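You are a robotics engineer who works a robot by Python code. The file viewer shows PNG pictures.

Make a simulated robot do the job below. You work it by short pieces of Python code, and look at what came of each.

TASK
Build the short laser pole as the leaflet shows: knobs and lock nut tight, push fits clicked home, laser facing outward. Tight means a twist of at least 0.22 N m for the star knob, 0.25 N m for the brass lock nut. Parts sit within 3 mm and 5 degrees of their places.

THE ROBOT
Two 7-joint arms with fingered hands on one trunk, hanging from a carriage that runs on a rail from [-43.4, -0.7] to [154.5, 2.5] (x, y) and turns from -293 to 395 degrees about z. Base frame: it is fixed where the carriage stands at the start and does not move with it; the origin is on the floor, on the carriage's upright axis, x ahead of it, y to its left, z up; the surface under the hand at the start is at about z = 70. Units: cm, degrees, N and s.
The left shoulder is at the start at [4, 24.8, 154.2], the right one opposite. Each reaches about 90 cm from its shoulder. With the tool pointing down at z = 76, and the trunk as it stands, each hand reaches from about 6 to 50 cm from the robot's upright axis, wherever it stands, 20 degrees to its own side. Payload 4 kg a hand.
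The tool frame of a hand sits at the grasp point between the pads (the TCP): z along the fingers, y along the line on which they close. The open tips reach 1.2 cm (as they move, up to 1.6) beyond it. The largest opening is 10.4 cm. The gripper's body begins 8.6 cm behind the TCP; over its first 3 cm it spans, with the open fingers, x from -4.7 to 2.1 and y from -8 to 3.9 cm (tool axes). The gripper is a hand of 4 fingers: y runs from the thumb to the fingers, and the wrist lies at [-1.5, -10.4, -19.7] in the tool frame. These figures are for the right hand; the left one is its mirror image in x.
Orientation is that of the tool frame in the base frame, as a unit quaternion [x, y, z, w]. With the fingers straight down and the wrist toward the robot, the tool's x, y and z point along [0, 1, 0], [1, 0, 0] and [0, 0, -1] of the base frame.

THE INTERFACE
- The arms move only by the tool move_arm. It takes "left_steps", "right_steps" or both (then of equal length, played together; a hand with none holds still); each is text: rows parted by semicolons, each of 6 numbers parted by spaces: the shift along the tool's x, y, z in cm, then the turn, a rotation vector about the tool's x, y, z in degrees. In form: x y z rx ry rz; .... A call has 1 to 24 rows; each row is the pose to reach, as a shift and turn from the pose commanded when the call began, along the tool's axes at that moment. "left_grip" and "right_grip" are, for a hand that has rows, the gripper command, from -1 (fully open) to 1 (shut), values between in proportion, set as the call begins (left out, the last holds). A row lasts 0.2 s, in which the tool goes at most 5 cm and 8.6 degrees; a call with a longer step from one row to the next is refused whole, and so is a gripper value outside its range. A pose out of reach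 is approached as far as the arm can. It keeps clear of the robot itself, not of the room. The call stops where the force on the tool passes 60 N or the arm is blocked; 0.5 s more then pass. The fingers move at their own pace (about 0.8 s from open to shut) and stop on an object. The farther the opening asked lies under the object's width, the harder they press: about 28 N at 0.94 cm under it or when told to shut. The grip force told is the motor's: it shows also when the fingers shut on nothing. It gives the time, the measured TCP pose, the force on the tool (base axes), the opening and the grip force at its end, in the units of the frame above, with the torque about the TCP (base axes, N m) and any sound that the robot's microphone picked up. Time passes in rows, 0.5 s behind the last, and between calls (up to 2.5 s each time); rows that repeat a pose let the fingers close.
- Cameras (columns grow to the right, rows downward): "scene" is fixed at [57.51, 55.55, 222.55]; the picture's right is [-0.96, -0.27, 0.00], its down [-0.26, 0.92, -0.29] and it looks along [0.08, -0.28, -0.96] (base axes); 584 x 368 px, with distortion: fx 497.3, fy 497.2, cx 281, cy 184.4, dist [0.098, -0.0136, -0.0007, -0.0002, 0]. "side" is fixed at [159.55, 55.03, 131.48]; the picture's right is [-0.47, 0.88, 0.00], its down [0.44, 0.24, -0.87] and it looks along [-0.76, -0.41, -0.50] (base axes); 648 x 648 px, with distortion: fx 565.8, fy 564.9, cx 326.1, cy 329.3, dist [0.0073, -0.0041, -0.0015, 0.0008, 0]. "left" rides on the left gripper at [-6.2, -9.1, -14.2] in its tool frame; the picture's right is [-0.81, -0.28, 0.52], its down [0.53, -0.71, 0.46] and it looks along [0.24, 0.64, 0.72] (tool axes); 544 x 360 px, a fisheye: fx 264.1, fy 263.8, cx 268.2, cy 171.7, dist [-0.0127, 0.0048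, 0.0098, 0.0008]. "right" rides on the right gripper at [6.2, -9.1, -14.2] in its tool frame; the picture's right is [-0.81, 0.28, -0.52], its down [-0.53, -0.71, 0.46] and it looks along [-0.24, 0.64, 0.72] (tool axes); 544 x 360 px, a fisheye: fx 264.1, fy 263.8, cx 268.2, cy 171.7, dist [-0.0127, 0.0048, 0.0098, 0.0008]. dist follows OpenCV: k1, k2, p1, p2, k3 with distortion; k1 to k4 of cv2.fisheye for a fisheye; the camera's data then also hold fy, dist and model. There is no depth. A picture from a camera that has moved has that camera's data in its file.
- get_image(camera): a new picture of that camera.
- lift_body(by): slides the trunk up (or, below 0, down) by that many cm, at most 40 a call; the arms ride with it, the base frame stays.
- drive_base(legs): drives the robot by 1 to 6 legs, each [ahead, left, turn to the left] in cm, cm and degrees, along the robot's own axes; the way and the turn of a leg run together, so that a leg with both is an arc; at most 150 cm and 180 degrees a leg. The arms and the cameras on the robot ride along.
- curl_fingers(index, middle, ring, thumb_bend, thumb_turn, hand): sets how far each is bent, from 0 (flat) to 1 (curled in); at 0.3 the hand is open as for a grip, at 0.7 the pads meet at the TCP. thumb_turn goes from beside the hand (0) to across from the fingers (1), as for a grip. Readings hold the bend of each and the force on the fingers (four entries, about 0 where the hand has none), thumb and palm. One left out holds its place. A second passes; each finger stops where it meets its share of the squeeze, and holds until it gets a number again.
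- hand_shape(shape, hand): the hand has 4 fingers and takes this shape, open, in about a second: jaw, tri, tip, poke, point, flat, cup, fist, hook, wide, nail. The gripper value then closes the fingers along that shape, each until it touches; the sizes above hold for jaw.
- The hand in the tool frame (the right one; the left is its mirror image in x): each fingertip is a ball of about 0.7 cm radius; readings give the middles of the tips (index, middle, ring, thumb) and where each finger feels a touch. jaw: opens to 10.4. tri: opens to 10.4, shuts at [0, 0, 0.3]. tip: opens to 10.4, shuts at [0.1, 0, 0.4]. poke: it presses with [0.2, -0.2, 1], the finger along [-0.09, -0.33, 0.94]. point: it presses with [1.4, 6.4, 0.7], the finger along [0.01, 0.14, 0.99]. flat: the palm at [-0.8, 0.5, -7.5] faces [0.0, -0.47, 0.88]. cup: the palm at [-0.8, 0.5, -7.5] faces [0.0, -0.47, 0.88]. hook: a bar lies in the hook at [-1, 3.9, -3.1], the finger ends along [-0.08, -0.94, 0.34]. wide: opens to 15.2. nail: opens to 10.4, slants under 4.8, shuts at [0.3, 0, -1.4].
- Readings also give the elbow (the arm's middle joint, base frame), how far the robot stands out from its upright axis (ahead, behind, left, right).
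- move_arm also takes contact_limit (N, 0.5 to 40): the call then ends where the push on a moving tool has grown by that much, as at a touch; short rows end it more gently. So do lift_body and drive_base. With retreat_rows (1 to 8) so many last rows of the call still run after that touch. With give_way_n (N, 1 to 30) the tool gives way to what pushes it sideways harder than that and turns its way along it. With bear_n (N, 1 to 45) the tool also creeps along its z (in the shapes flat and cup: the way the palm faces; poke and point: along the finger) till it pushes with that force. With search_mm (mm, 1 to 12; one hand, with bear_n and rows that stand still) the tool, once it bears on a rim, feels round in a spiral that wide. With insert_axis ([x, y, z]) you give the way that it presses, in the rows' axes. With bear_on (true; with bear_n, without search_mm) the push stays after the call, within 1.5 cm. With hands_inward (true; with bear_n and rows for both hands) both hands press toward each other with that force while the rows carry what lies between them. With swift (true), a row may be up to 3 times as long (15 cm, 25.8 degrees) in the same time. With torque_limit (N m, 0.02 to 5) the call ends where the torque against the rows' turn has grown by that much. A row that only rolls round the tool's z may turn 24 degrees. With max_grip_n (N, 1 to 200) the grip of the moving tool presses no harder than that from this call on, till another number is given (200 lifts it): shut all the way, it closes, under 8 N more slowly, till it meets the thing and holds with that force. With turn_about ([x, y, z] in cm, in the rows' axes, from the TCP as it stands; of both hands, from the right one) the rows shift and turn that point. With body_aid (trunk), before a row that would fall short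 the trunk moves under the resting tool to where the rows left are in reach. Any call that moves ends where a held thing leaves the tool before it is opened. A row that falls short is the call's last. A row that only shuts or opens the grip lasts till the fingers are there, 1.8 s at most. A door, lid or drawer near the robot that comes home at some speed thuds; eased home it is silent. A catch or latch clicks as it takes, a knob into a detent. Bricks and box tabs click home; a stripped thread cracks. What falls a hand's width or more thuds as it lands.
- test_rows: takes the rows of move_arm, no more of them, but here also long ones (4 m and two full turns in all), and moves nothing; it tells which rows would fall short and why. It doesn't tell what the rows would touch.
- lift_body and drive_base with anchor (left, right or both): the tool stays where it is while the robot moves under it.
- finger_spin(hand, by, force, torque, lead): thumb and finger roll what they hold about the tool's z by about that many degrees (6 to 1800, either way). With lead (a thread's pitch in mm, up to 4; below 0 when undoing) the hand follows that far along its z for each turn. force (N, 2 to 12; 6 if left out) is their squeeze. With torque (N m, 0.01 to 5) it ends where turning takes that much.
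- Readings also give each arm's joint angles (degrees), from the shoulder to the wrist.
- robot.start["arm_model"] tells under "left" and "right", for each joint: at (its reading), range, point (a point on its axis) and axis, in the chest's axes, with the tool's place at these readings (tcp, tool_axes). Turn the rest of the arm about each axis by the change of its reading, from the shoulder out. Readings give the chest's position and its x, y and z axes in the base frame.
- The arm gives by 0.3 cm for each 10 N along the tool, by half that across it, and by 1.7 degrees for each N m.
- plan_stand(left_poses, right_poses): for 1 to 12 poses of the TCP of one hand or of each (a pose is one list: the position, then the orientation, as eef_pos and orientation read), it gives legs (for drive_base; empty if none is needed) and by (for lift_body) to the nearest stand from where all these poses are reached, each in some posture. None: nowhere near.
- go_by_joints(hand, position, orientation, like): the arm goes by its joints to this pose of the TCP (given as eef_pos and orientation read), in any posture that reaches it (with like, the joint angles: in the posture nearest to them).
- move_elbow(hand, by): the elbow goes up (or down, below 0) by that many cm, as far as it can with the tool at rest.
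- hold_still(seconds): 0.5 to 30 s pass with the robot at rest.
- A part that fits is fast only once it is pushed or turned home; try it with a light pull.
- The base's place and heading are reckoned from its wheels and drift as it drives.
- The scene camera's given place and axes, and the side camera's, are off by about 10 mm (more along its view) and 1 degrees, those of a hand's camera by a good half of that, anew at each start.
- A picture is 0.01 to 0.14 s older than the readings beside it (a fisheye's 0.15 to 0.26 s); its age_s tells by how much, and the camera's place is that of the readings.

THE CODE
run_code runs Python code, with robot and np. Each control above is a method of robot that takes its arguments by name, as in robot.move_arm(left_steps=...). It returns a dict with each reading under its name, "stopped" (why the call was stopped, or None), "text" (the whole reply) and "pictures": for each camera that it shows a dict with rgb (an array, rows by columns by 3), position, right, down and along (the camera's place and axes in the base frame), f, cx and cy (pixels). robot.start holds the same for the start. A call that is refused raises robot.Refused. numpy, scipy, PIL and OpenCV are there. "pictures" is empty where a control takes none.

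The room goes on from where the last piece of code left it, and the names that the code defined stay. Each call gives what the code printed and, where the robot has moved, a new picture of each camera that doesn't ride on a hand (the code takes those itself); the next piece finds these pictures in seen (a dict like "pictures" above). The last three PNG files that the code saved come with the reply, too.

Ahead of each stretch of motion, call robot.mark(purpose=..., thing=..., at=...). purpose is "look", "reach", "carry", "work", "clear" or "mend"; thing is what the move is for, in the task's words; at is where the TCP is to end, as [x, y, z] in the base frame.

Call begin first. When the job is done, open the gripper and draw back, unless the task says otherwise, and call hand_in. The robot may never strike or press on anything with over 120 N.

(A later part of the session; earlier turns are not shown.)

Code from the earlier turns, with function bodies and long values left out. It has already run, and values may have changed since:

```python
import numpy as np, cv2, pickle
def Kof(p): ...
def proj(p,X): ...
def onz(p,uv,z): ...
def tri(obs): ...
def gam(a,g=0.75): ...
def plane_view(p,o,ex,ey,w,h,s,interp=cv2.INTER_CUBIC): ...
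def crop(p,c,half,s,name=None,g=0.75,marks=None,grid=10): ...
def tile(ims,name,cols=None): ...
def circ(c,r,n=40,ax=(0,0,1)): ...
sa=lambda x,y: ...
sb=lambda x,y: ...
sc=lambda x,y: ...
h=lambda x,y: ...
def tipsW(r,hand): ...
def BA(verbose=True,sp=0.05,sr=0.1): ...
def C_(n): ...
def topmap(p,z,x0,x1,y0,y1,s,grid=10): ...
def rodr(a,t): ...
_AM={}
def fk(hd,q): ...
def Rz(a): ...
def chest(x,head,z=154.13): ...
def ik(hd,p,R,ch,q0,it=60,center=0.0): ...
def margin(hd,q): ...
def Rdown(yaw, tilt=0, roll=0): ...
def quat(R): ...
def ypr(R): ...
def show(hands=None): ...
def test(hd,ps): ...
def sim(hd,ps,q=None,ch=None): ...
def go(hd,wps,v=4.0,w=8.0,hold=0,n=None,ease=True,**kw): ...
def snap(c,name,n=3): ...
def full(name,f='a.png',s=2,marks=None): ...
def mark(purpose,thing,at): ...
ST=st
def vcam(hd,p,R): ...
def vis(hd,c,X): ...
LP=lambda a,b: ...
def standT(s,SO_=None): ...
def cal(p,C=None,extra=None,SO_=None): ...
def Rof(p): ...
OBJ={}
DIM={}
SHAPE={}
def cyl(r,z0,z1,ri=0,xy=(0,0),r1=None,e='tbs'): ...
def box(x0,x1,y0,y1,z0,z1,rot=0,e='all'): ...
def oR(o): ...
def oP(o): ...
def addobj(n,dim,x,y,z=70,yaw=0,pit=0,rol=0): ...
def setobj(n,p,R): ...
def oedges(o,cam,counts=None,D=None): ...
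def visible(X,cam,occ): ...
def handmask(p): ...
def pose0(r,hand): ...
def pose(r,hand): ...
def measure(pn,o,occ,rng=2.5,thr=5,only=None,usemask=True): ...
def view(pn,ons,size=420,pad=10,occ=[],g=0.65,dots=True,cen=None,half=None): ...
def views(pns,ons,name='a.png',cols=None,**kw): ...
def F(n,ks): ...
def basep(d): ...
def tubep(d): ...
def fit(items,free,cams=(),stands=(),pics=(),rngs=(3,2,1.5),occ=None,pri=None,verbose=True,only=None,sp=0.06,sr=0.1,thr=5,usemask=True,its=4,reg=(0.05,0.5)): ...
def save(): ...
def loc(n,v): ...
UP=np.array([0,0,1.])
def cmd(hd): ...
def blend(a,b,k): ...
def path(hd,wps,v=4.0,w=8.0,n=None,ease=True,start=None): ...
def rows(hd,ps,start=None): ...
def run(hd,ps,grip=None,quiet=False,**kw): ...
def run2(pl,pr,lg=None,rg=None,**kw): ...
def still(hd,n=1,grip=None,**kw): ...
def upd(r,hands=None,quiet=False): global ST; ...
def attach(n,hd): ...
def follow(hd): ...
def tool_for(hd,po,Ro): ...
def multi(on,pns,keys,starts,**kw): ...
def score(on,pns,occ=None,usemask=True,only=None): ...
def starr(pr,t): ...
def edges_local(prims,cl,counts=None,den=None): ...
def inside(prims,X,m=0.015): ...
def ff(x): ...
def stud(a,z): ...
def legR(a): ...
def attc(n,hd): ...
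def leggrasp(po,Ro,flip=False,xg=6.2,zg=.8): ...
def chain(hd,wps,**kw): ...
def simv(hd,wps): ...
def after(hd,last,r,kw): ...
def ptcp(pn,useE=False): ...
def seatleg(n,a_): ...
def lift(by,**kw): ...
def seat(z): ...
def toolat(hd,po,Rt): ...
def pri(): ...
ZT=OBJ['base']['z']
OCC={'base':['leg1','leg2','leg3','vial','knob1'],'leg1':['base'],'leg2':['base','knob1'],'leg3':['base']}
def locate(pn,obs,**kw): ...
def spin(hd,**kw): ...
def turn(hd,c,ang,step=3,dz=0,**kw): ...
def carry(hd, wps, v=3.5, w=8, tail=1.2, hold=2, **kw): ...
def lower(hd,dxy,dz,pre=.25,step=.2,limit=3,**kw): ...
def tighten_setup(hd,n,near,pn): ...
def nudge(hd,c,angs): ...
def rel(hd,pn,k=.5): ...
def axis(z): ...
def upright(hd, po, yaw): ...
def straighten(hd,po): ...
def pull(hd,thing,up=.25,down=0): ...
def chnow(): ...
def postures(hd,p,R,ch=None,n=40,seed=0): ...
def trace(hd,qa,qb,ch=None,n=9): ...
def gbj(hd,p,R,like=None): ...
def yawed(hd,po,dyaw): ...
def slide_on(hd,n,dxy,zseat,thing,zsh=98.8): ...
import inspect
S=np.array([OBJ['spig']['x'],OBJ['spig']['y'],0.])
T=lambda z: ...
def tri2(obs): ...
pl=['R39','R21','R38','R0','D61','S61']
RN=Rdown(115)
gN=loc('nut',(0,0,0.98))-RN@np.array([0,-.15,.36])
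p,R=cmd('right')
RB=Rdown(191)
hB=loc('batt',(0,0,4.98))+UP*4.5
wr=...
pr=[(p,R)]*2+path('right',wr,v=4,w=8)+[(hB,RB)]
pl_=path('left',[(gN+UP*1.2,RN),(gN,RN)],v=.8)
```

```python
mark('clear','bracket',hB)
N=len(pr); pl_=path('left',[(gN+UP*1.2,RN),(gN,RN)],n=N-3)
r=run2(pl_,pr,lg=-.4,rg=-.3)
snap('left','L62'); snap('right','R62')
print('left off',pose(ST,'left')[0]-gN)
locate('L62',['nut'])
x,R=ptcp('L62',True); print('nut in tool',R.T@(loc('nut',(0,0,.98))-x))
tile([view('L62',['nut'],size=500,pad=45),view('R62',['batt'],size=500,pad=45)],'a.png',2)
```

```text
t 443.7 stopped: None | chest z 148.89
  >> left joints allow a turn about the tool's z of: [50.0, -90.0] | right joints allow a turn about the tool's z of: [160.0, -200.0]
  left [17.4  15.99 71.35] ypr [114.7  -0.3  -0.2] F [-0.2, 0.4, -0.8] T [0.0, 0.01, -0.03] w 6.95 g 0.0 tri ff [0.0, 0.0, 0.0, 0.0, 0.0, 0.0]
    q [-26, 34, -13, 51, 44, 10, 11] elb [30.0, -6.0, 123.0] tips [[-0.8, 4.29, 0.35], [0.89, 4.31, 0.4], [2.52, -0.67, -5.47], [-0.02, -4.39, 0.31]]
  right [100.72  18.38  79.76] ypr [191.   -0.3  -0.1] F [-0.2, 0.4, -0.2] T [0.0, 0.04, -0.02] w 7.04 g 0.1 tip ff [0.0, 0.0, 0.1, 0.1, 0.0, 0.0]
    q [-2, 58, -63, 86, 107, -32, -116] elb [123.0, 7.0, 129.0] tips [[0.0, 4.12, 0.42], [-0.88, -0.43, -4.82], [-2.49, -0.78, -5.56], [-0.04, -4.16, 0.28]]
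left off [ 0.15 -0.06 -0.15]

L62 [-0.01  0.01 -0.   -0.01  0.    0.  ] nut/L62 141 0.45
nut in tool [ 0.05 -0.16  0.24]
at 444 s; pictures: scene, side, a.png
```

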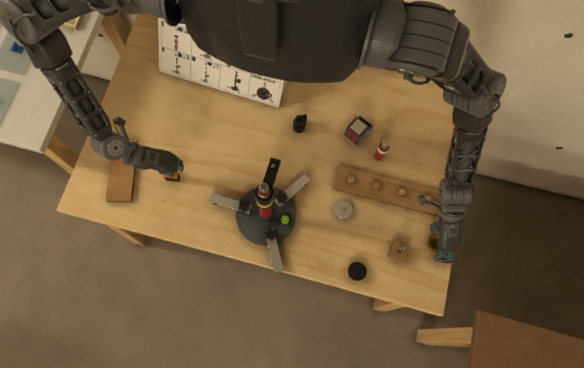

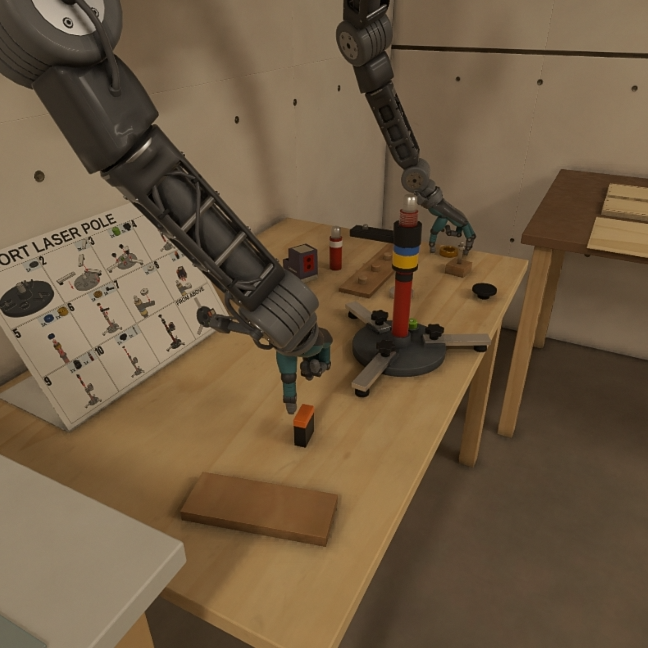

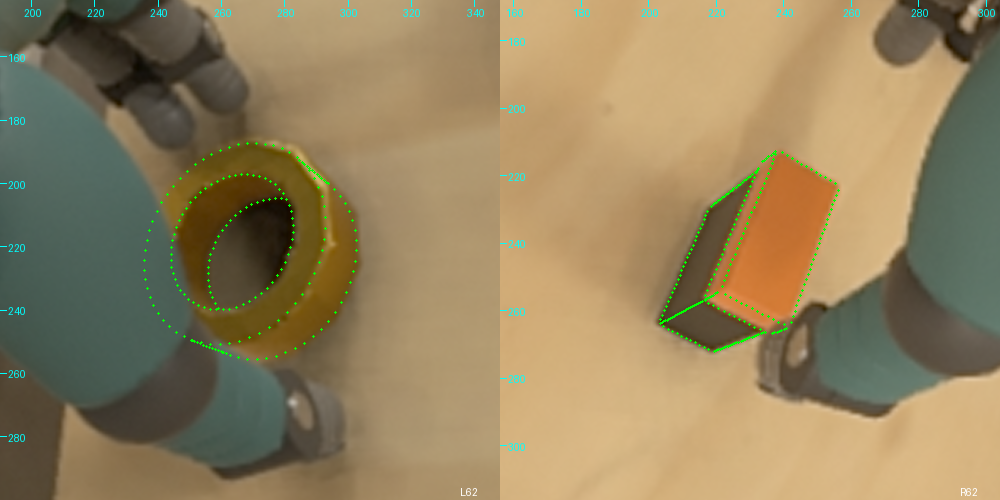

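```python
r=still('left',1,grip=1,max_grip_n=12)
snap('left','L63')
fit([('nut',['L63'])],F('nut','x y')); attach('nut','left')
t=upright('left',S+UP*102.3,55); p,R=cmd('left')
ps=carry('left',[(p+UP*7+np.array([.5,0,0]),R),(np.array([33,17,95.]),Rdown(92)),(np.array([58,21,106.]),Rdown(62)),t],v=4,tail=1.2)
print(len(ps)); sim('left',ps); test('left',ps)
tile([view('L63',['nut'],size=500,pad=45)],'a.png',1)
```

```text
t 445.2 stopped: None | chest z 148.88
  >> left joints allow a turn about the tool's z of: [50.0, -90.0]
  left [17.39 15.99 71.36] ypr [114.7  -0.3  -0.2] F [1.1, -0.3, 1.1] T [0.03, 0.03, 0.01] w 4.52 g 12.2 tri ff [0.2, 1.7, 0.0, 0.0, 2.7, 0.0]
    q [-26, 34, -13, 51, 44, 10, 11] elb [30.0, -6.0, 123.0] tips [[-0.76, 2.82, 0.46], [0.88, 2.67, 0.41], [2.48, -0.68, -5.53], [-0.01, -3.26, 0.27]]
     left_mean force [0.23, 0.2, -0.04]
     left_touch [None, [0.79, 2.06, 0.42], None, [0.09, -2.73, 0.31]]
    off target [ 0.08 -0.04 -0.08]
nut: x=17.39(0.01) y=15.77(0.01)
nut/L63 117 0.45
in hand nut [ 0.1 -0.2  1.2] [-0.01  0.   -1.  ]
21
sim err 10.02 margin 1 elbow ymin -24 [-28.  26. -46. 135. -14. -62.  15.] [ 35.  -8. 121.]
test: left hand would fall short: row 13, 14, 15, 16, 17, 18 (row 13: joint 1, 4 at its end (1 is at the shoulder); short by 3.4 cm and 3.0 degrees; another posture of the arm reaches the last pose; with body_aid the robot looks for a place from which the rows are in reach)
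left fingertips at the last pose, as now bent (base frame): [[71.4, 24.1, 103.2], [69.9, 25.0, 103.2], [66.6, 23.1, 109.1], [67.2, 19.6, 103.2]]
at 445 s; pictures: scene, side, a.png
```

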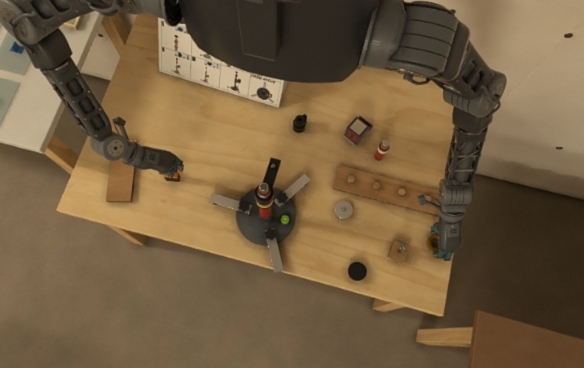

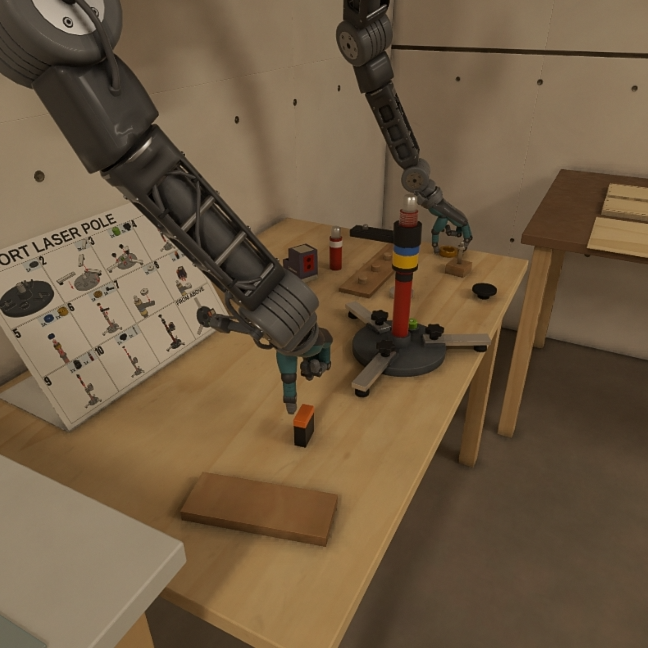

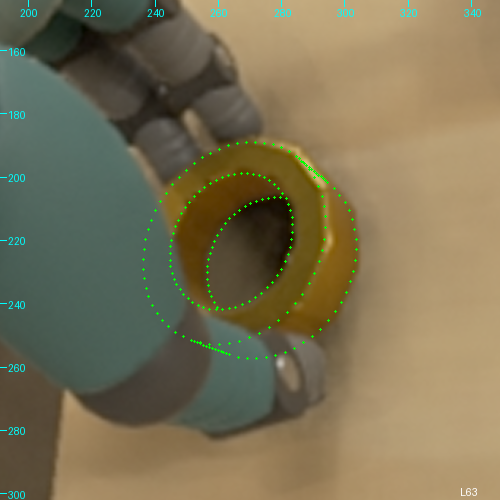

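```python
print(_AM['left'][5].round(0).tolist())
for y0,mid in [(55,[(np.array([32,24,88.]),Rdown(85)),(np.array([56,31,101.]),Rdown(55)),(np.array([65.5,25,104.8]),Rdown(52))]),(45,[(np.array([32,24,88.]),Rdown(85)),(np.array([56,30,101.]),Rdown(50)),(np.array([65.5,24.5,104.8]),Rdown(45))])]:
    t=upright('left',S+UP*102.2,y0)
    ps=carry('left',[(p+UP*9+np.array([1,0,0]),R)]+mid+[t],v=4,tail=1.0)
    print(len(ps)); sim('left',ps); test('left',ps)
```

```text
[[-66.0, 170.0], [-23.0, 147.0], [-147.0, 147.0], [2.0, 144.0], [-164.0, 164.0], [-115.0, 115.0], [-172.0, 172.0]]
22
sim err 0.00 margin 6 elbow ymin -16 [-20.  32. -53. 135. -14. -64.  25.] [ 32.  -4. 121.]
test: every row is in reach
left fingertips at the last pose, as now bent (base frame): [[71.4, 24.1, 103.1], [69.9, 25.0, 103.1], [66.6, 23.1, 109.0], [67.2, 19.6, 103.1]]
22
sim err 0.00 margin 6 elbow ymin -16 [-16.  35. -53. 135.  -4. -62.  16.] [ 31.  -2. 121.]
test: every row is in reach
left fingertips at the last pose, as now bent (base frame): [[71.7, 23.6, 103.1], [70.4, 24.8, 103.1], [66.8, 23.5, 109.0], [66.8, 19.9, 103.1]]
at 445 s; pictures: scene, side
```

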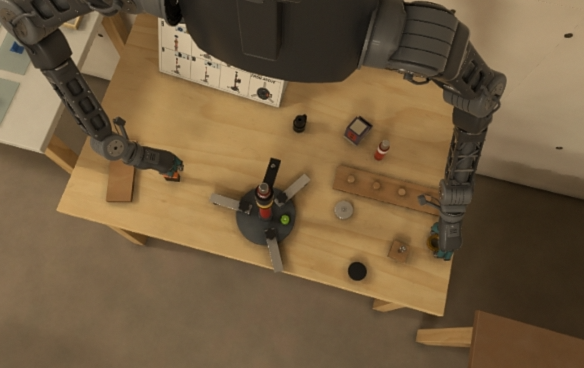

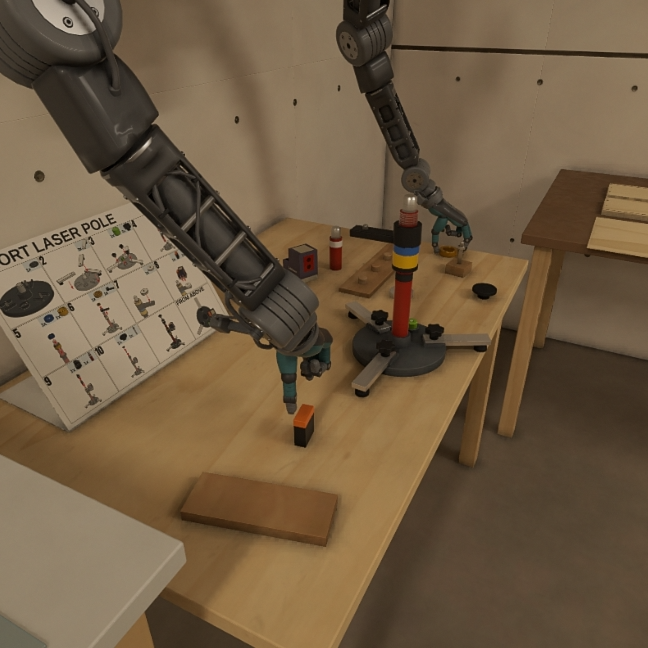

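```python
mid=[(np.array([32,24,88.]),Rdown(85)),(np.array([56,31,101.]),Rdown(55)),(np.array([65.5,25,104.8]),Rdown(52))]
t=upright('left',S+UP*102.2,55)
ps=carry('left',[(p+UP*9+np.array([1,0,0]),R)]+mid+[t],v=4,tail=1.0)
mark('carry','brass lock nut',upright('left',S+UP*98.5,55)[0])
r=run('left',ps); follow('left')
snap('left','L64');snap('side','D64');snap('scene','S64')
OCC['spig']=['nut']; OCC['brk']=['nut','spig','tubeB']
locate('L64',['spig','brk'])
fit([('nut',['L64','D64','S64'])],F('nut','x y z pit rol'))
print('nut-spigot',oP(OBJ['nut'])-oP(OBJ['spig']))
tile([view('L64',['nut','spig','brk'],size=600,occ=['nut']),view('D64',['nut','spig'],size=600)],'a.png',2)
```

```text
t 450.0 stopped: None | chest z 148.85
  >> left joints allow a turn about the tool's z of: [280.0, -30.0]
  left [ 69.09  22.29 103.59] ypr [54.7 -0.4 -0.2] F [0.5, -0.1, -1.3] T [0.01, 0.01, 0.03] w 4.14 g 12.0 tri ff [5.1, 6.0, 0.0, 0.0, 10.7, 0.0]
    q [-39, 14, -38, 135, -13, -59, 0] elb [41.0, -14.0, 123.0] tips [[-0.86, 2.62, 0.41], [0.9, 2.59, 0.39], [2.49, -0.46, -6.48], [0.03, -3.16, 0.29]]
     left_touch [[-0.74, 2.2, 0.37], [0.8, 2.22, 0.42], None, [0.02, -2.61, 0.34]]
    off target [-0.13 -0.01  0.19]

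L64 [ 0.13 -0.03  0.06 -0.05 -0.16 -0.04] spig/L64 41 0.29 | brk/L64 307 0.27
nut: x=69.13(0.01) y=22.28(0.02) z=102.17(0.03) pit=1.66(0.45) rol=1.32(0.52)
nut/L64 115 0.31 | nut/D64 44 0.26 | nut/S64 14 0.41
nut-spigot [0.1  0.09 0.64]
at 450 s; pictures: scene, side, a.png
```

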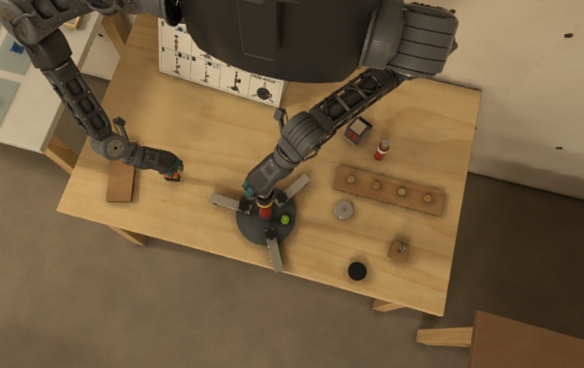

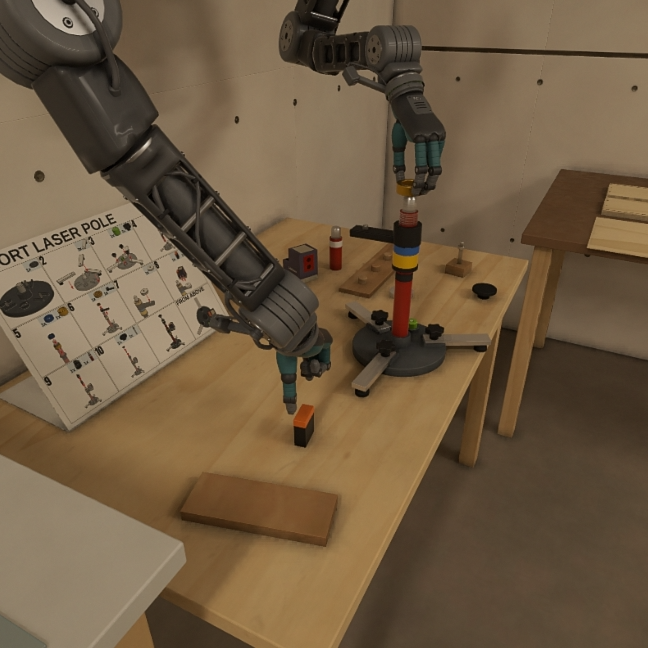

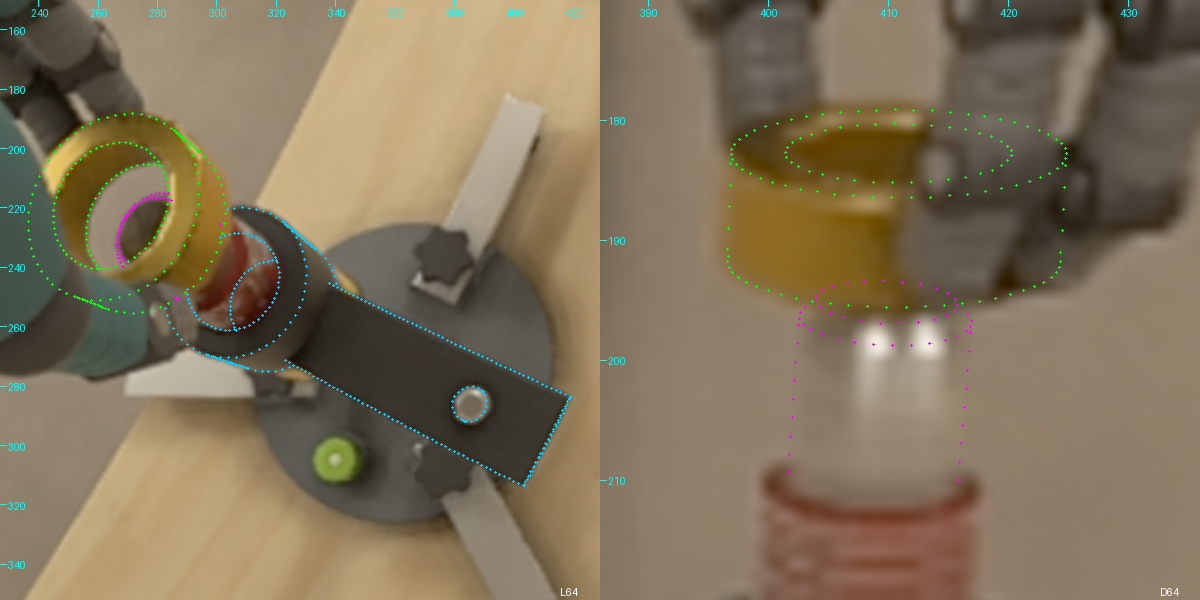

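```python
OFFN=pose(ST,'left')[0][2]-OBJ['nut']['z']; print(OFFN)
p,R=cmd('left'); d=np.array([-.13,-.1,0]); z0=OBJ['nut']['z']
zs=np.r_[101.9,101.4,100.7,100.0,99.4,np.arange(99.1,96.3,-.25)]
ps=[(p+d-UP*(z0-z),R) for z in zs]
r=run('left',ps,contact_limit=3); print('nut bottom',pose(r,'left')[0][2]-OFFN)
snap('left','L65');snap('side','D65')
OBJ['nut'].update(x=69.03,y=22.19,z=pose(r,'left')[0][2]-OFFN)
locate('L65',['brk'])
fit([('nut',['L65','D65'])],F('nut','x y z pit rol'),occ={'nut':['spig','tubeB']})
tile([view('L65',['nut','spig','brk'],size=600,occ=['nut']),view('D65',['nut','spig'],size=600,half=28)],'a.png',2)
```

```text
1.4203377013292027
t 452.5 stopped: stopped in row 9 (left hand): the force on the tool changed by as much as was asked; the commanded pose now lies on the row's line, as far along as the tool got | chest z 148.84
  >> left joints allow a turn about the tool's z of: [280.0, -30.0] | stopped in row 9 (left hand): the force on the tool changed by as much as was asked; the commanded pose now lies on the row's line, as far along as the tool got
  left [ 69.12  22.29 100.28] ypr [54.7 -0.4 -0.1] F [-0.4, -0.4, -1.2] T [0.02, 0.01, 0.0] w 4.1 g 11.9 tri ff [5.4, 6.0, 0.1, 0.0, 10.9, 0.0]
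    q [-38, 15, -37, 130, -12, -54, 0] elb [41.0, -14.0, 122.0] tips [[-0.86, 2.62, 0.41], [0.9, 2.59, 0.39], [2.49, -0.46, -6.48], [-0.14, -3.1, 0.32]]
     left_touch [[-0.74, 2.22, 0.4], [0.8, 2.17, 0.43], None, [-0.04, -2.55, 0.28]]
    off target [0.08 0.09 2.62]
nut bottom 98.8596622986708

L65 [ 0.07  0.07  0.03  0.05 -0.08 -0.05] brk/L65 287 0.24
nut: x=68.91(0.03) y=22.00(0.05) z=98.78(0.05) pit=-3.39(0.83) rol=-2.25(0.96)
nut/L65 82 0.33 | nut/D65 36 0.30
at 453 s; pictures: scene, side, a.png
```

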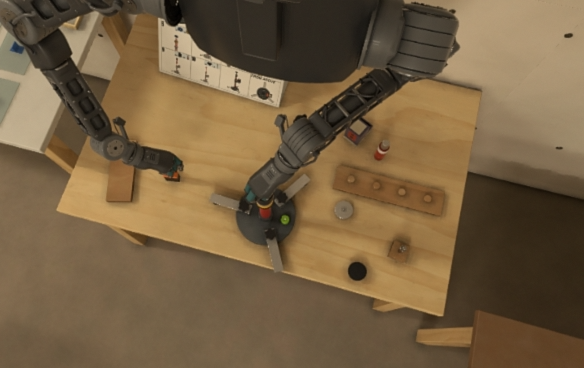

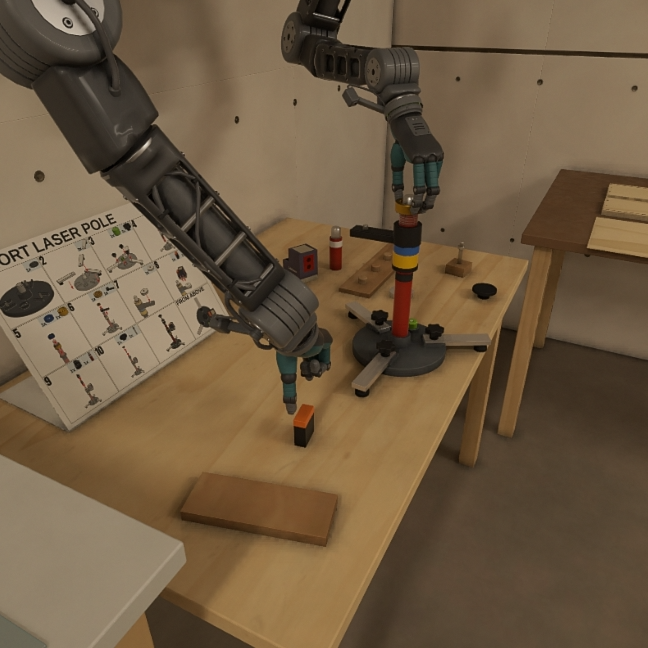

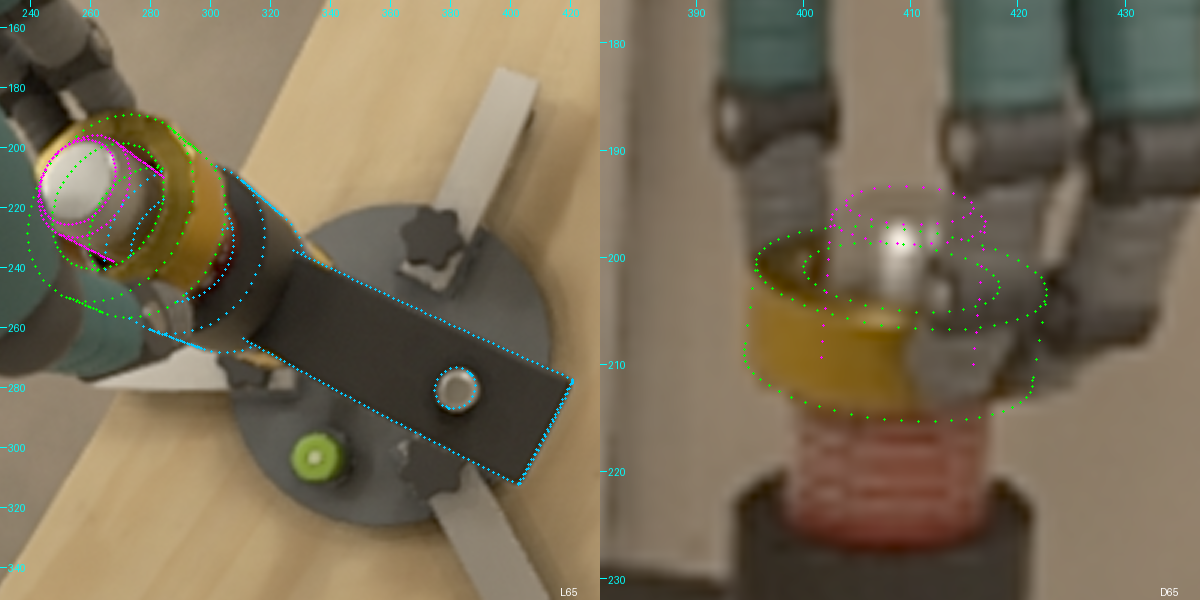

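```python
tile([view('L65',['nut','spig'],size=700,half=42,cen=loc('nut',(0,0,1)),dots=False,g=.55),view('L65',['nut','spig'],size=700,half=42,cen=loc('nut',(0,0,1)),occ=['nut','spig'],g=.55)],'a.png',2)
for ks in ['x y','x y z','x y pit rol']:
    o=dict(OBJ['nut']); OBJ['nut'].update(z=98.82)
    if 'pit' not in ks: OBJ['nut'].update(pit=-2,rol=-1.5)
    fit([('nut',['L65'])],F('nut',ks),occ={'nut':['spig','tubeB']}); OBJ['nut'].update(o)
o=dict(OBJ['spig']); fit([('spig',['L65'])],F('spig','x y'),occ={'spig':['nut']}); fit([('spig',['D65'])],F('spig','y z'),occ={'spig':['nut']}); OBJ['spig'].update(o)
```

```text
nut: x=68.90(0.01) y=22.04(0.01)
nut/L65 84 0.37
nut: x=68.92(0.03) y=22.13(0.11) z=98.69(0.18)
nut/L65 81 0.42
nut: x=68.87(0.03) y=21.89(0.05) pit=-4.78(1.01) rol=-3.76(1.18)
nut/L65 79 0.35
spig: x=69.03(0.01) y=22.20(0.02)
spig/L65 91 0.22
spig: y=22.23(0.18) z=101.50(0.06)
spig/D65 15 0.16
at 453 s; pictures: a.png
```

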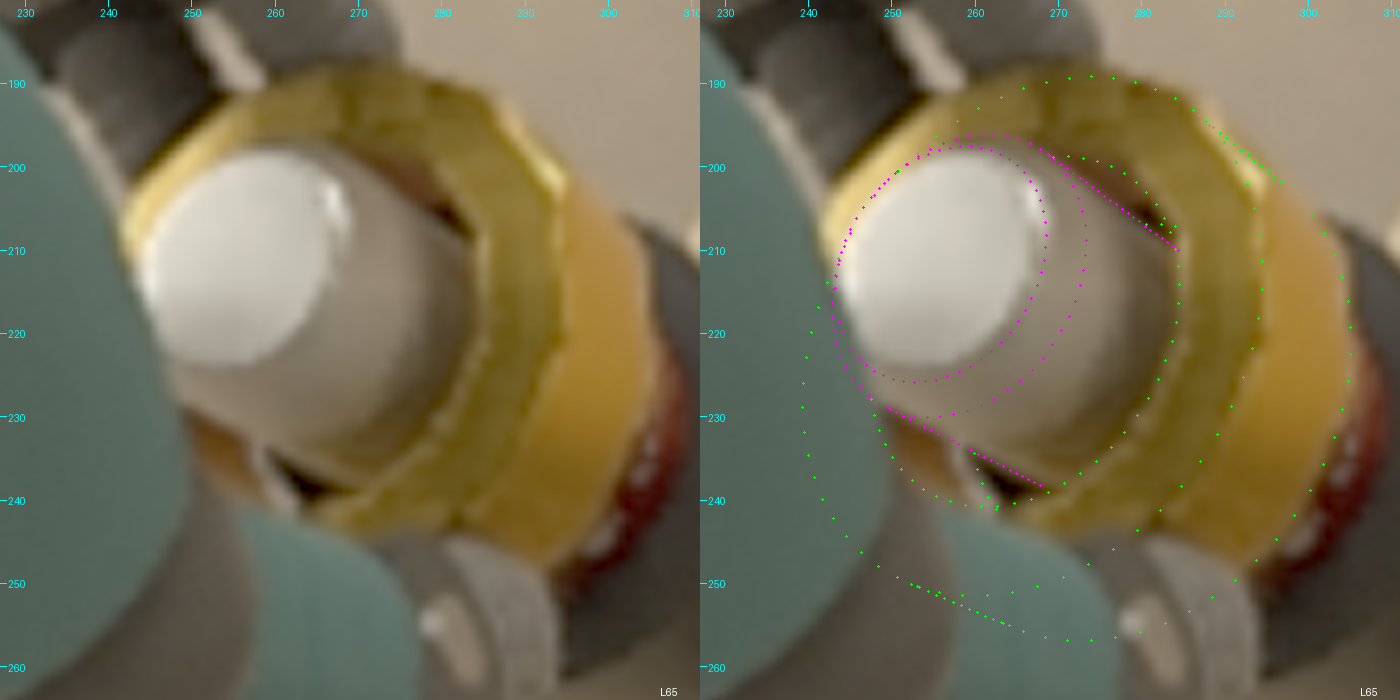

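```python
p,R=cmd('left'); d=np.array([.15,.11,0])
ps=[(p+d*.8+UP*.08,R),(p+d+UP*.05,R)]+[(p+d-UP*z,R) for z in np.arange(.1,2.5,.2)]
r=run('left',ps,contact_limit=3); print('nut bottom',pose(r,'left')[0][2]-OFFN)
snap('left','L66');snap('side','D66')
OBJ['nut'].update(x=69.03,y=22.19,z=pose(r,'left')[0][2]-OFFN,pit=0,rol=0)
locate('L66',['brk','spig'])
fit([('nut',['L66','D66'])],F('nut','x y z pit rol'),occ={'nut':['spig','tubeB']})
tile([view('L66',['nut','spig'],size=600,occ=['nut','spig'],half=45),view('D66',['nut','spig'],size=600,half=28)],'a.png',2)
```

```text
t 455.7 stopped: stopped in row 14 (left hand): the force on the tool changed by as much as was asked; the commanded pose now lies on the row's line, as far along as the tool got | chest z 148.84
  >> left joints allow a turn about the tool's z of: [280.0, -30.0] | stopped in row 14 (left hand): the force on the tool changed by as much as was asked; the commanded pose now lies on the row's line, as far along as the tool got
  left [69.23 22.22 98.57] ypr [54.7 -0.4 -0.1] F [-0.2, -0.2, -2.4] T [0.05, -0.03, 0.06] w 4.08 g 11.9 tri ff [5.3, 6.7, 0.1, 0.0, 11.2, 0.0]
    q [-38, 15, -36, 127, -12, -51, 1] elb [41.0, -14.0, 122.0] tips [[-0.86, 2.62, 0.41], [0.9, 2.59, 0.39], [2.49, -0.46, -6.48], [-0.07, -3.15, 0.3]]
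     left_touch [[-0.71, 2.13, 0.37], [0.8, 2.28, 0.51], None, [0.14, -2.59, 0.21]]
    off target [-0.04 -0.18  0.59]
nut bottom 97.14966229867079

L66 [ 0.13  0.1  -0.08  0.09 -0.08  0.05] brk/L66 257 0.33 | spig/L66 26 0.17
nut: x=69.01(0.03) y=22.14(0.06) z=97.00(0.04) pit=-1.10(1.07) rol=-1.08(1.23)
nut/L66 69 0.33 | nut/D66 39 0.19
at 456 s; pictures: scene, side, a.png
```

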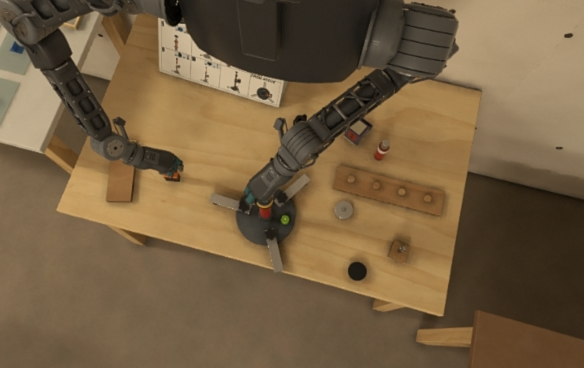

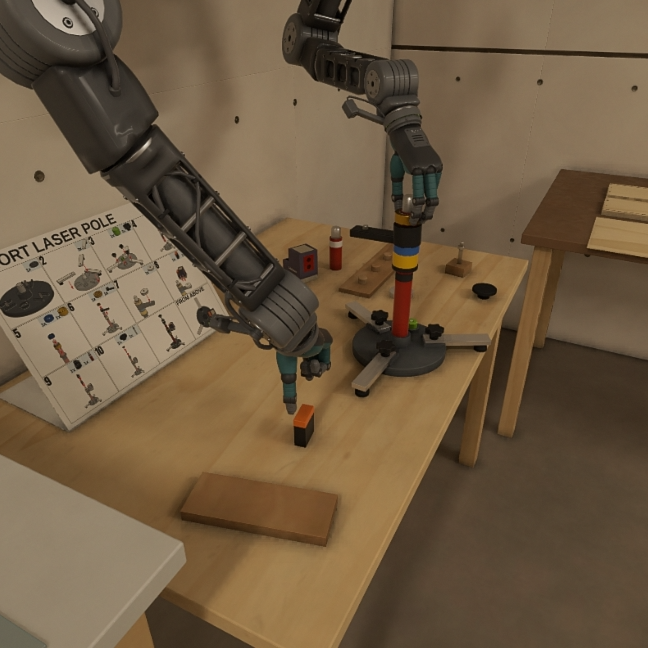

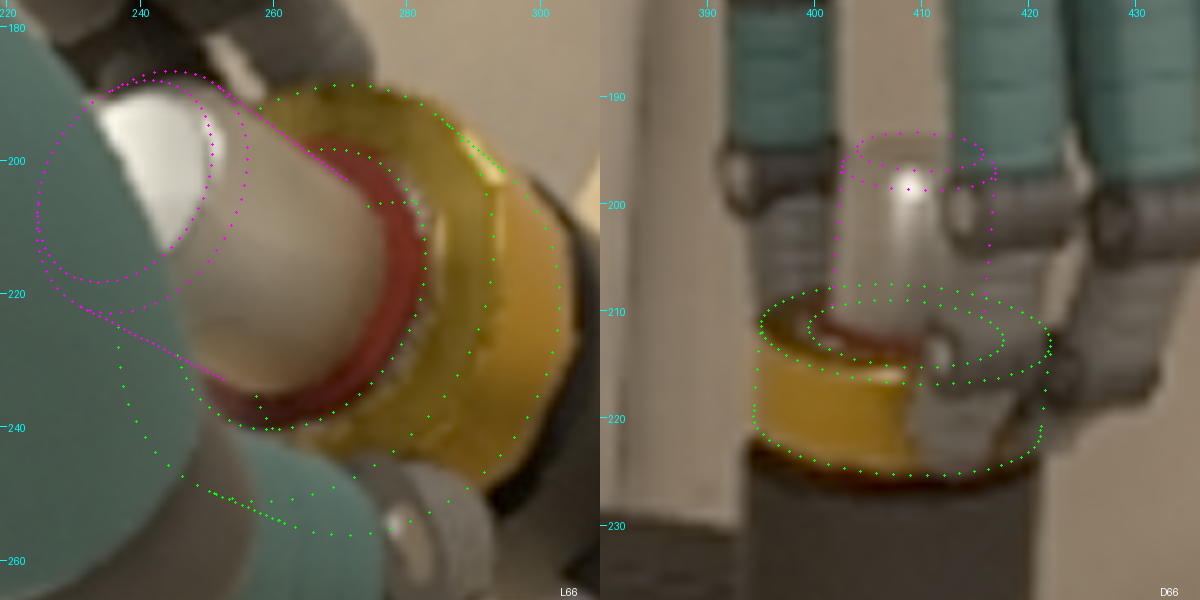

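```python
x,Rm=ptcp('L66',True); tn=Rm.T@(S+UP*97.9-x); print('axis in tool',tn)
TN=np.array([.08,-.24,0.])
def stroke(hd,ang,step=8,dz=0,tn=None,shift=(0,0,0)):
    p,R=cmd(hd); tn=TN if tn is None else tn; c=p+R@tn; n=int(np.ceil(abs(ang)/step)); sh=np.array(shift,float)
    return [(c+Rz(-a)@(p-c)-UP*dz*a/ang+sh*min(1,3*a/ang),Rz(-a)@R) for a in np.linspace(0,ang,n+1)[1:]]
ps=stroke('left',192,dz=.1); sim('left',ps); test('left',ps)
mark('work','brass lock nut',cmd('left')[0])
r=run('left',stroke('left',96),bear_n=3,torque_limit=.15)
snap('left','L67');snap('side','D67')
locate('L67',['brk'])
fit([('nut',['L67','D67'])],F('nut','x y z pit rol'),occ={'nut':['spig','tubeB']})
tile([view('L67',['nut','brk'],size=600,occ=['nut','spig']),view('D67',['nut','spig','brk'],size=600,half=45)],'a.png',2)
```

```text
axis in tool [ 0.12 -0.11  0.54]
sim err 0.01 margin 16 elbow ymin -10 [  55.    8. -109.   97.   80.  -99. -130.] [ 44.  30. 129.]
test: left hand would fall short: row 23, 24 (row 23: the arm would meet the robot's body; short by 0.0 cm and 56.0 degrees; another posture of the arm reaches the last pose; with body_aid the robot looks for a place from which the rows are in reach)
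left fingertips at the last pose, as now bent (base frame): [[66.2, 20.9, 98.1], [67.4, 19.6, 98.1], [70.8, 20.5, 104.9], [71.0, 24.1, 98.1]]
t 458.6 stopped: None | chest z 148.85
  >> left joints allow a turn about the tool's z of: [190.0, -130.0]
  left [68.94 21.99 98.39] ypr [318.8   0.1  -0. ] F [0.7, 2.9, 0.5] T [0.03, 0.01, 0.01] w 4.08 g 12.2 tri ff [4.7, 5.2, 0.0, 0.0, 11.0, 0.0]
    q [13, 31, -62, 112, 62, -78, -74] elb [32.0, 12.0, 121.0] tips [[-0.79, 2.6, 0.39], [1.04, 2.61, 0.31], [2.49, -0.46, -6.48], [-0.07, -3.15, 0.3]]
     left_touch [[-0.73, 2.11, 0.39], [0.89, 2.22, 0.42], None, [0.13, -2.67, 0.25]]
    off target [-0.21  0.14 -0.18]

L67 [ 0.04 -0.01  0.08 -0.09 -0.08  0.05] brk/L67 231 0.72
nut: x=69.02(0.05) y=22.03(0.03) z=97.02(0.03) pit=-0.20(1.14) rol=-4.71(0.83)
nut/L67 62 0.42 | nut/D67 47 0.36
at 459 s; pictures: scene, side, a.png
```

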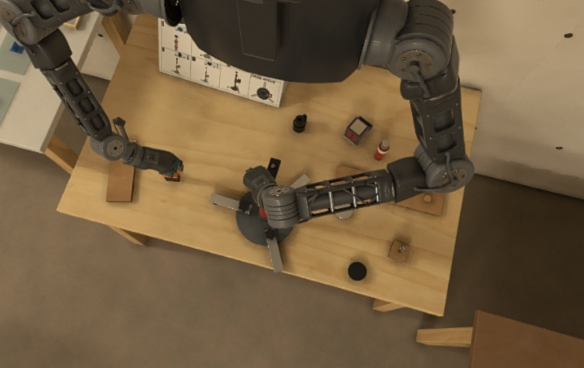

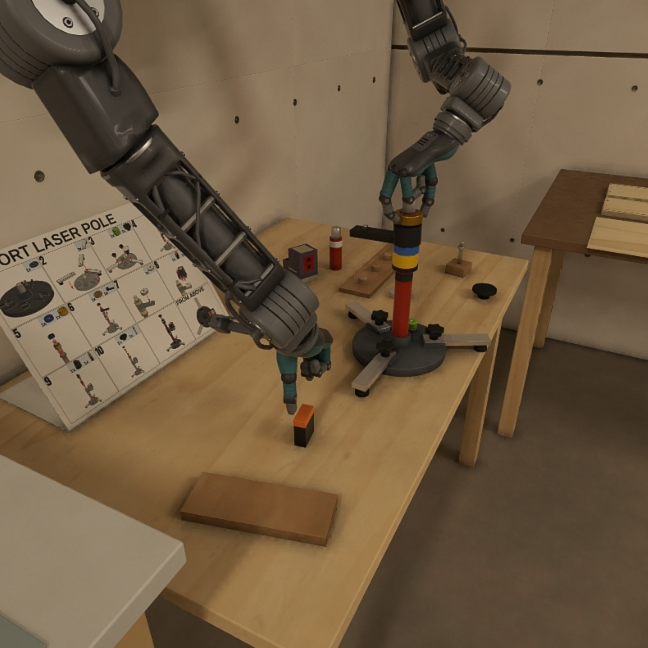

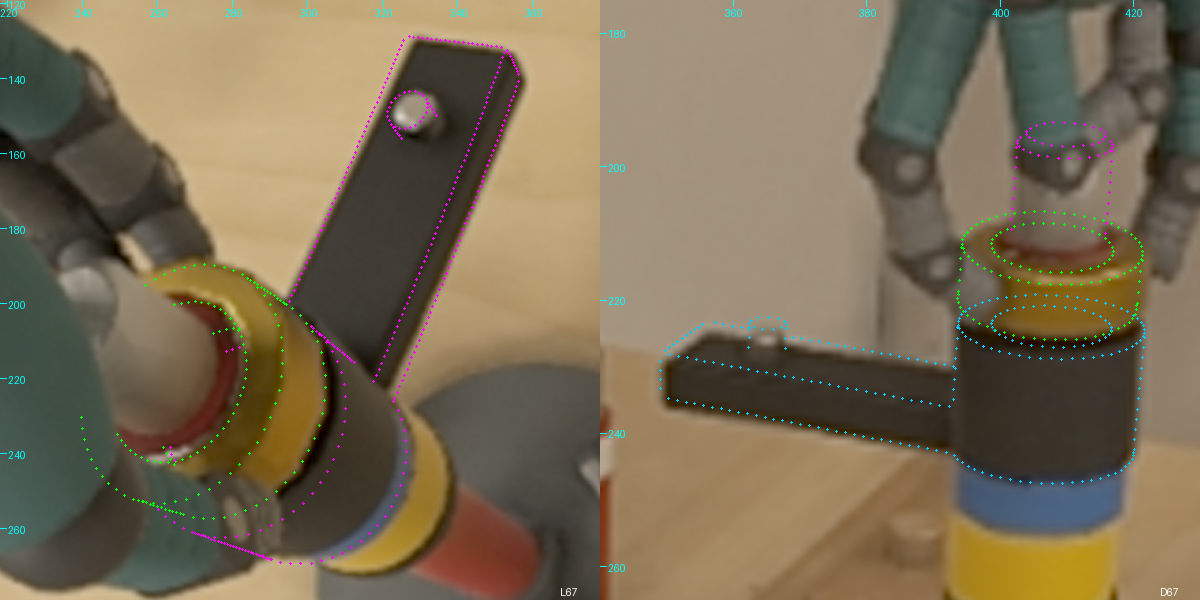

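```python
snap('scene','S67')
def chk(on,pns,ks,**kw):
    o=dict(OBJ[on]); fit([(on,pns)],F(on,ks),occ=OCC,**kw); res=dict(OBJ[on]); OBJ[on].update(o); return res
print(OBJ['base'],OBJ['blue'],OBJ['brk'])
for pn in ['D61','D64','D66','D67']:
    chk('brk',[pn],'y z pit'); chk('blue',[pn],'y z')
chk('base',['D67','S67'],'x y yaw'); chk('leg1',['D67','S67'],'x y z');chk('leg2',['D67','S67'],'x y z');chk('leg3',['D67','S67'],'x y z')
tile([view('D67',['base','leg1','leg2','leg3','tubeA','blue','brk'],size=900)],'a.png',1)
```

```text
{'dim': 'base', 'x': 68.98321935034988, 'y': 22.203464434277436, 'z': 70.16039630256815, 'yaw': -0.7637034128550142, 'pit': 0, 'rol': 0} {'dim': 'blue', 'x': np.float64(69.02), 'y': np.float64(22.19), 'z': np.float64(91.41111113254419), 'yaw': np.float64(0.0), 'pit': np.float64(0.0), 'rol': np.float64(0.0)} {'dim': 'brk', 'x': 69.01, 'y': 22.19, 'z': 92.93279267459789, 'yaw': -90.36710990939177, 'pit': 0, 'rol': 0}
brk: y=22.21(0.03) z=92.93(0.03) pit=0.18(0.24)
brk/D61 153 0.19
blue: y=22.24(0.04) z=91.41(0.03)
blue/D61 53 0.20
brk: y=22.24(0.02) z=92.98(0.02) pit=1.60(0.23)
brk/D64 192 0.20
blue: y=22.24(0.04) z=91.40(0.03)
blue/D64 53 0.20
brk: y=22.23(0.03) z=92.99(0.03) pit=1.92(0.23)
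brk/D66 190 0.23
blue: y=22.23(0.04) z=91.39(0.03)
blue/D66 53 0.18
brk: y=22.22(0.02) z=93.01(0.02) pit=2.16(0.22)
brk/D67 191 0.25
blue: y=22.21(0.04) z=91.40(0.03)
blue/D67 52 0.16
base: x=68.97(0.03) y=22.17(0.02) yaw=-1.16(0.21)
base/D67 300 0.44 | base/S67 232 0.56
leg1: x=75.83(0.06) y=21.97(0.03) z=71.91(0.06)
leg1/D67 166 0.26 | leg1/S67 94 0.19
leg2: x=65.74(0.05) y=28.25(0.03) z=71.80(0.04)
leg2/D67 149 0.30 | leg2/S67 90 0.34
leg3: x=65.55(0.06) y=16.45(0.05) z=71.88(0.05)
leg3/D67 127 0.17 | leg3/S67 63 0.41
at 459 s; pictures: a.png
```

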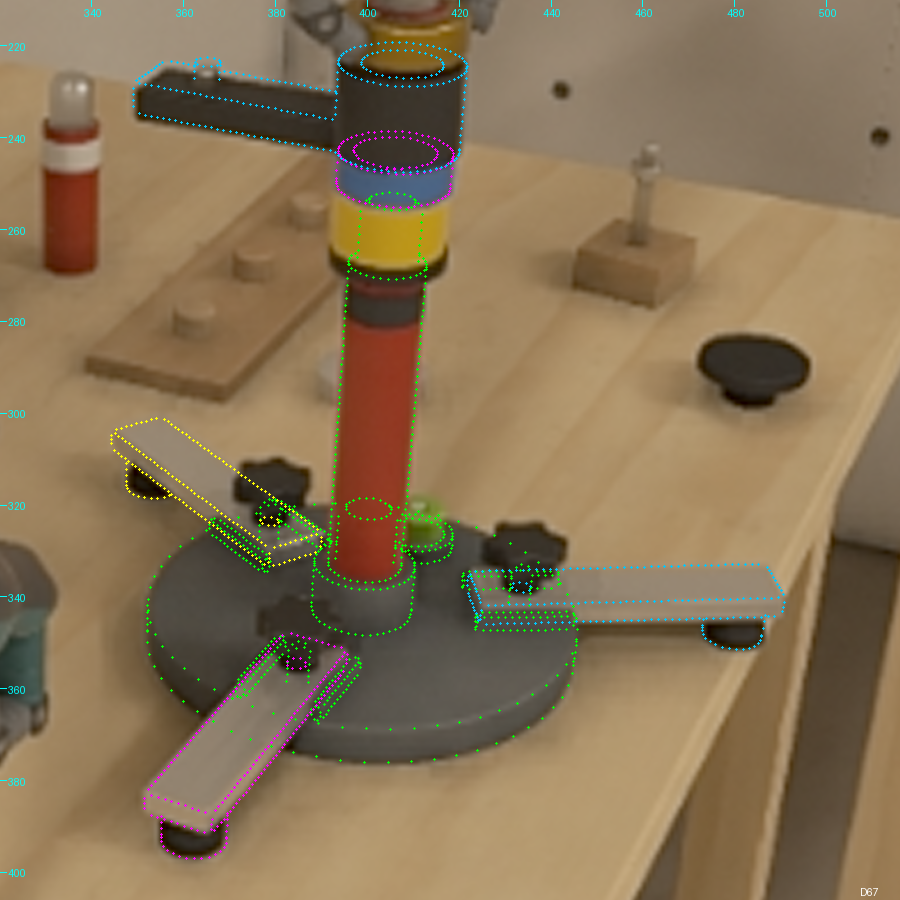

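```python
ps=stroke('left',72,shift=(0.02,.1,0)); test('left',ps)
r=run('left',ps,bear_n=3,torque_limit=.15)
def nutlook(k,brk=True):
    snap('left','L%d'%k);snap('side','D%d'%k);snap('scene','S%d'%k)
    OBJ['nut'].update(x=69.03,y=22.19,pit=0,rol=0)
    fit([('nut',['D%d'%k])],F('nut','z'),occ={'nut':['spig','tubeB']})
    fit([('brk',['D%d'%k,'S%d'%k,'L%d'%k])],F('brk','z yaw pit'),occ=OCC,pics=['L%d'%k])
    tile([view('L%d'%k,['nut','brk'],size=500,occ=['nut','spig']),view('D%d'%k,['nut','brk'],size=500,half=20,cen=S+UP*96.5,occ=['nut']),view('D%d'%k,['nut','brk'],size=500,half=20,cen=S+UP*96.5,dots=False)],'a.png',3)
nutlook(68)
```

```text
test: every row is in reach
left fingertips at the last pose, as now bent (base frame): [[67.0, 19.9, 97.9], [68.7, 19.2, 97.8], [71.3, 21.5, 104.7], [70.0, 24.8, 97.9]]
t 460.9 stopped: None | chest z 148.84
  >> left joints allow a turn about the tool's z of: [110.0, -200.0]
  left [68.87 22.03 98.43] ypr [246.7  -0.4  -0.1] F [0.9, 1.0, 0.4] T [0.02, -0.02, 0.04] w 4.07 g 11.7 tri ff [4.4, 5.6, 0.0, 0.0, 12.5, 0.1]
    q [34, 15, -84, 97, 67, -108, -120] elb [41.0, 23.0, 123.0] tips [[-0.86, 2.5, 0.45], [1.04, 2.61, 0.31], [2.49, -0.46, -6.48], [-0.07, -3.15, 0.3]]
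     left_touch [[-0.61, 2.01, 0.4], [0.9, 2.1, 0.34], None, [0.02, -2.62, 0.33]]
    off target [ 0.21 -0.09  0.04]
nut: z=96.84(0.03)
nut/D68 47 0.26
brk: z=93.03(0.02) yaw=-90.92(0.28) pit=2.44(0.20)
L68 [ 0.02  0.08 -0.06  0.08 -0.02  0.02] brk/D68 188 0.26 | brk/S68 78 0.23 | brk/L68 71 0.17
at 461 s; pictures: scene, side, a.png
```

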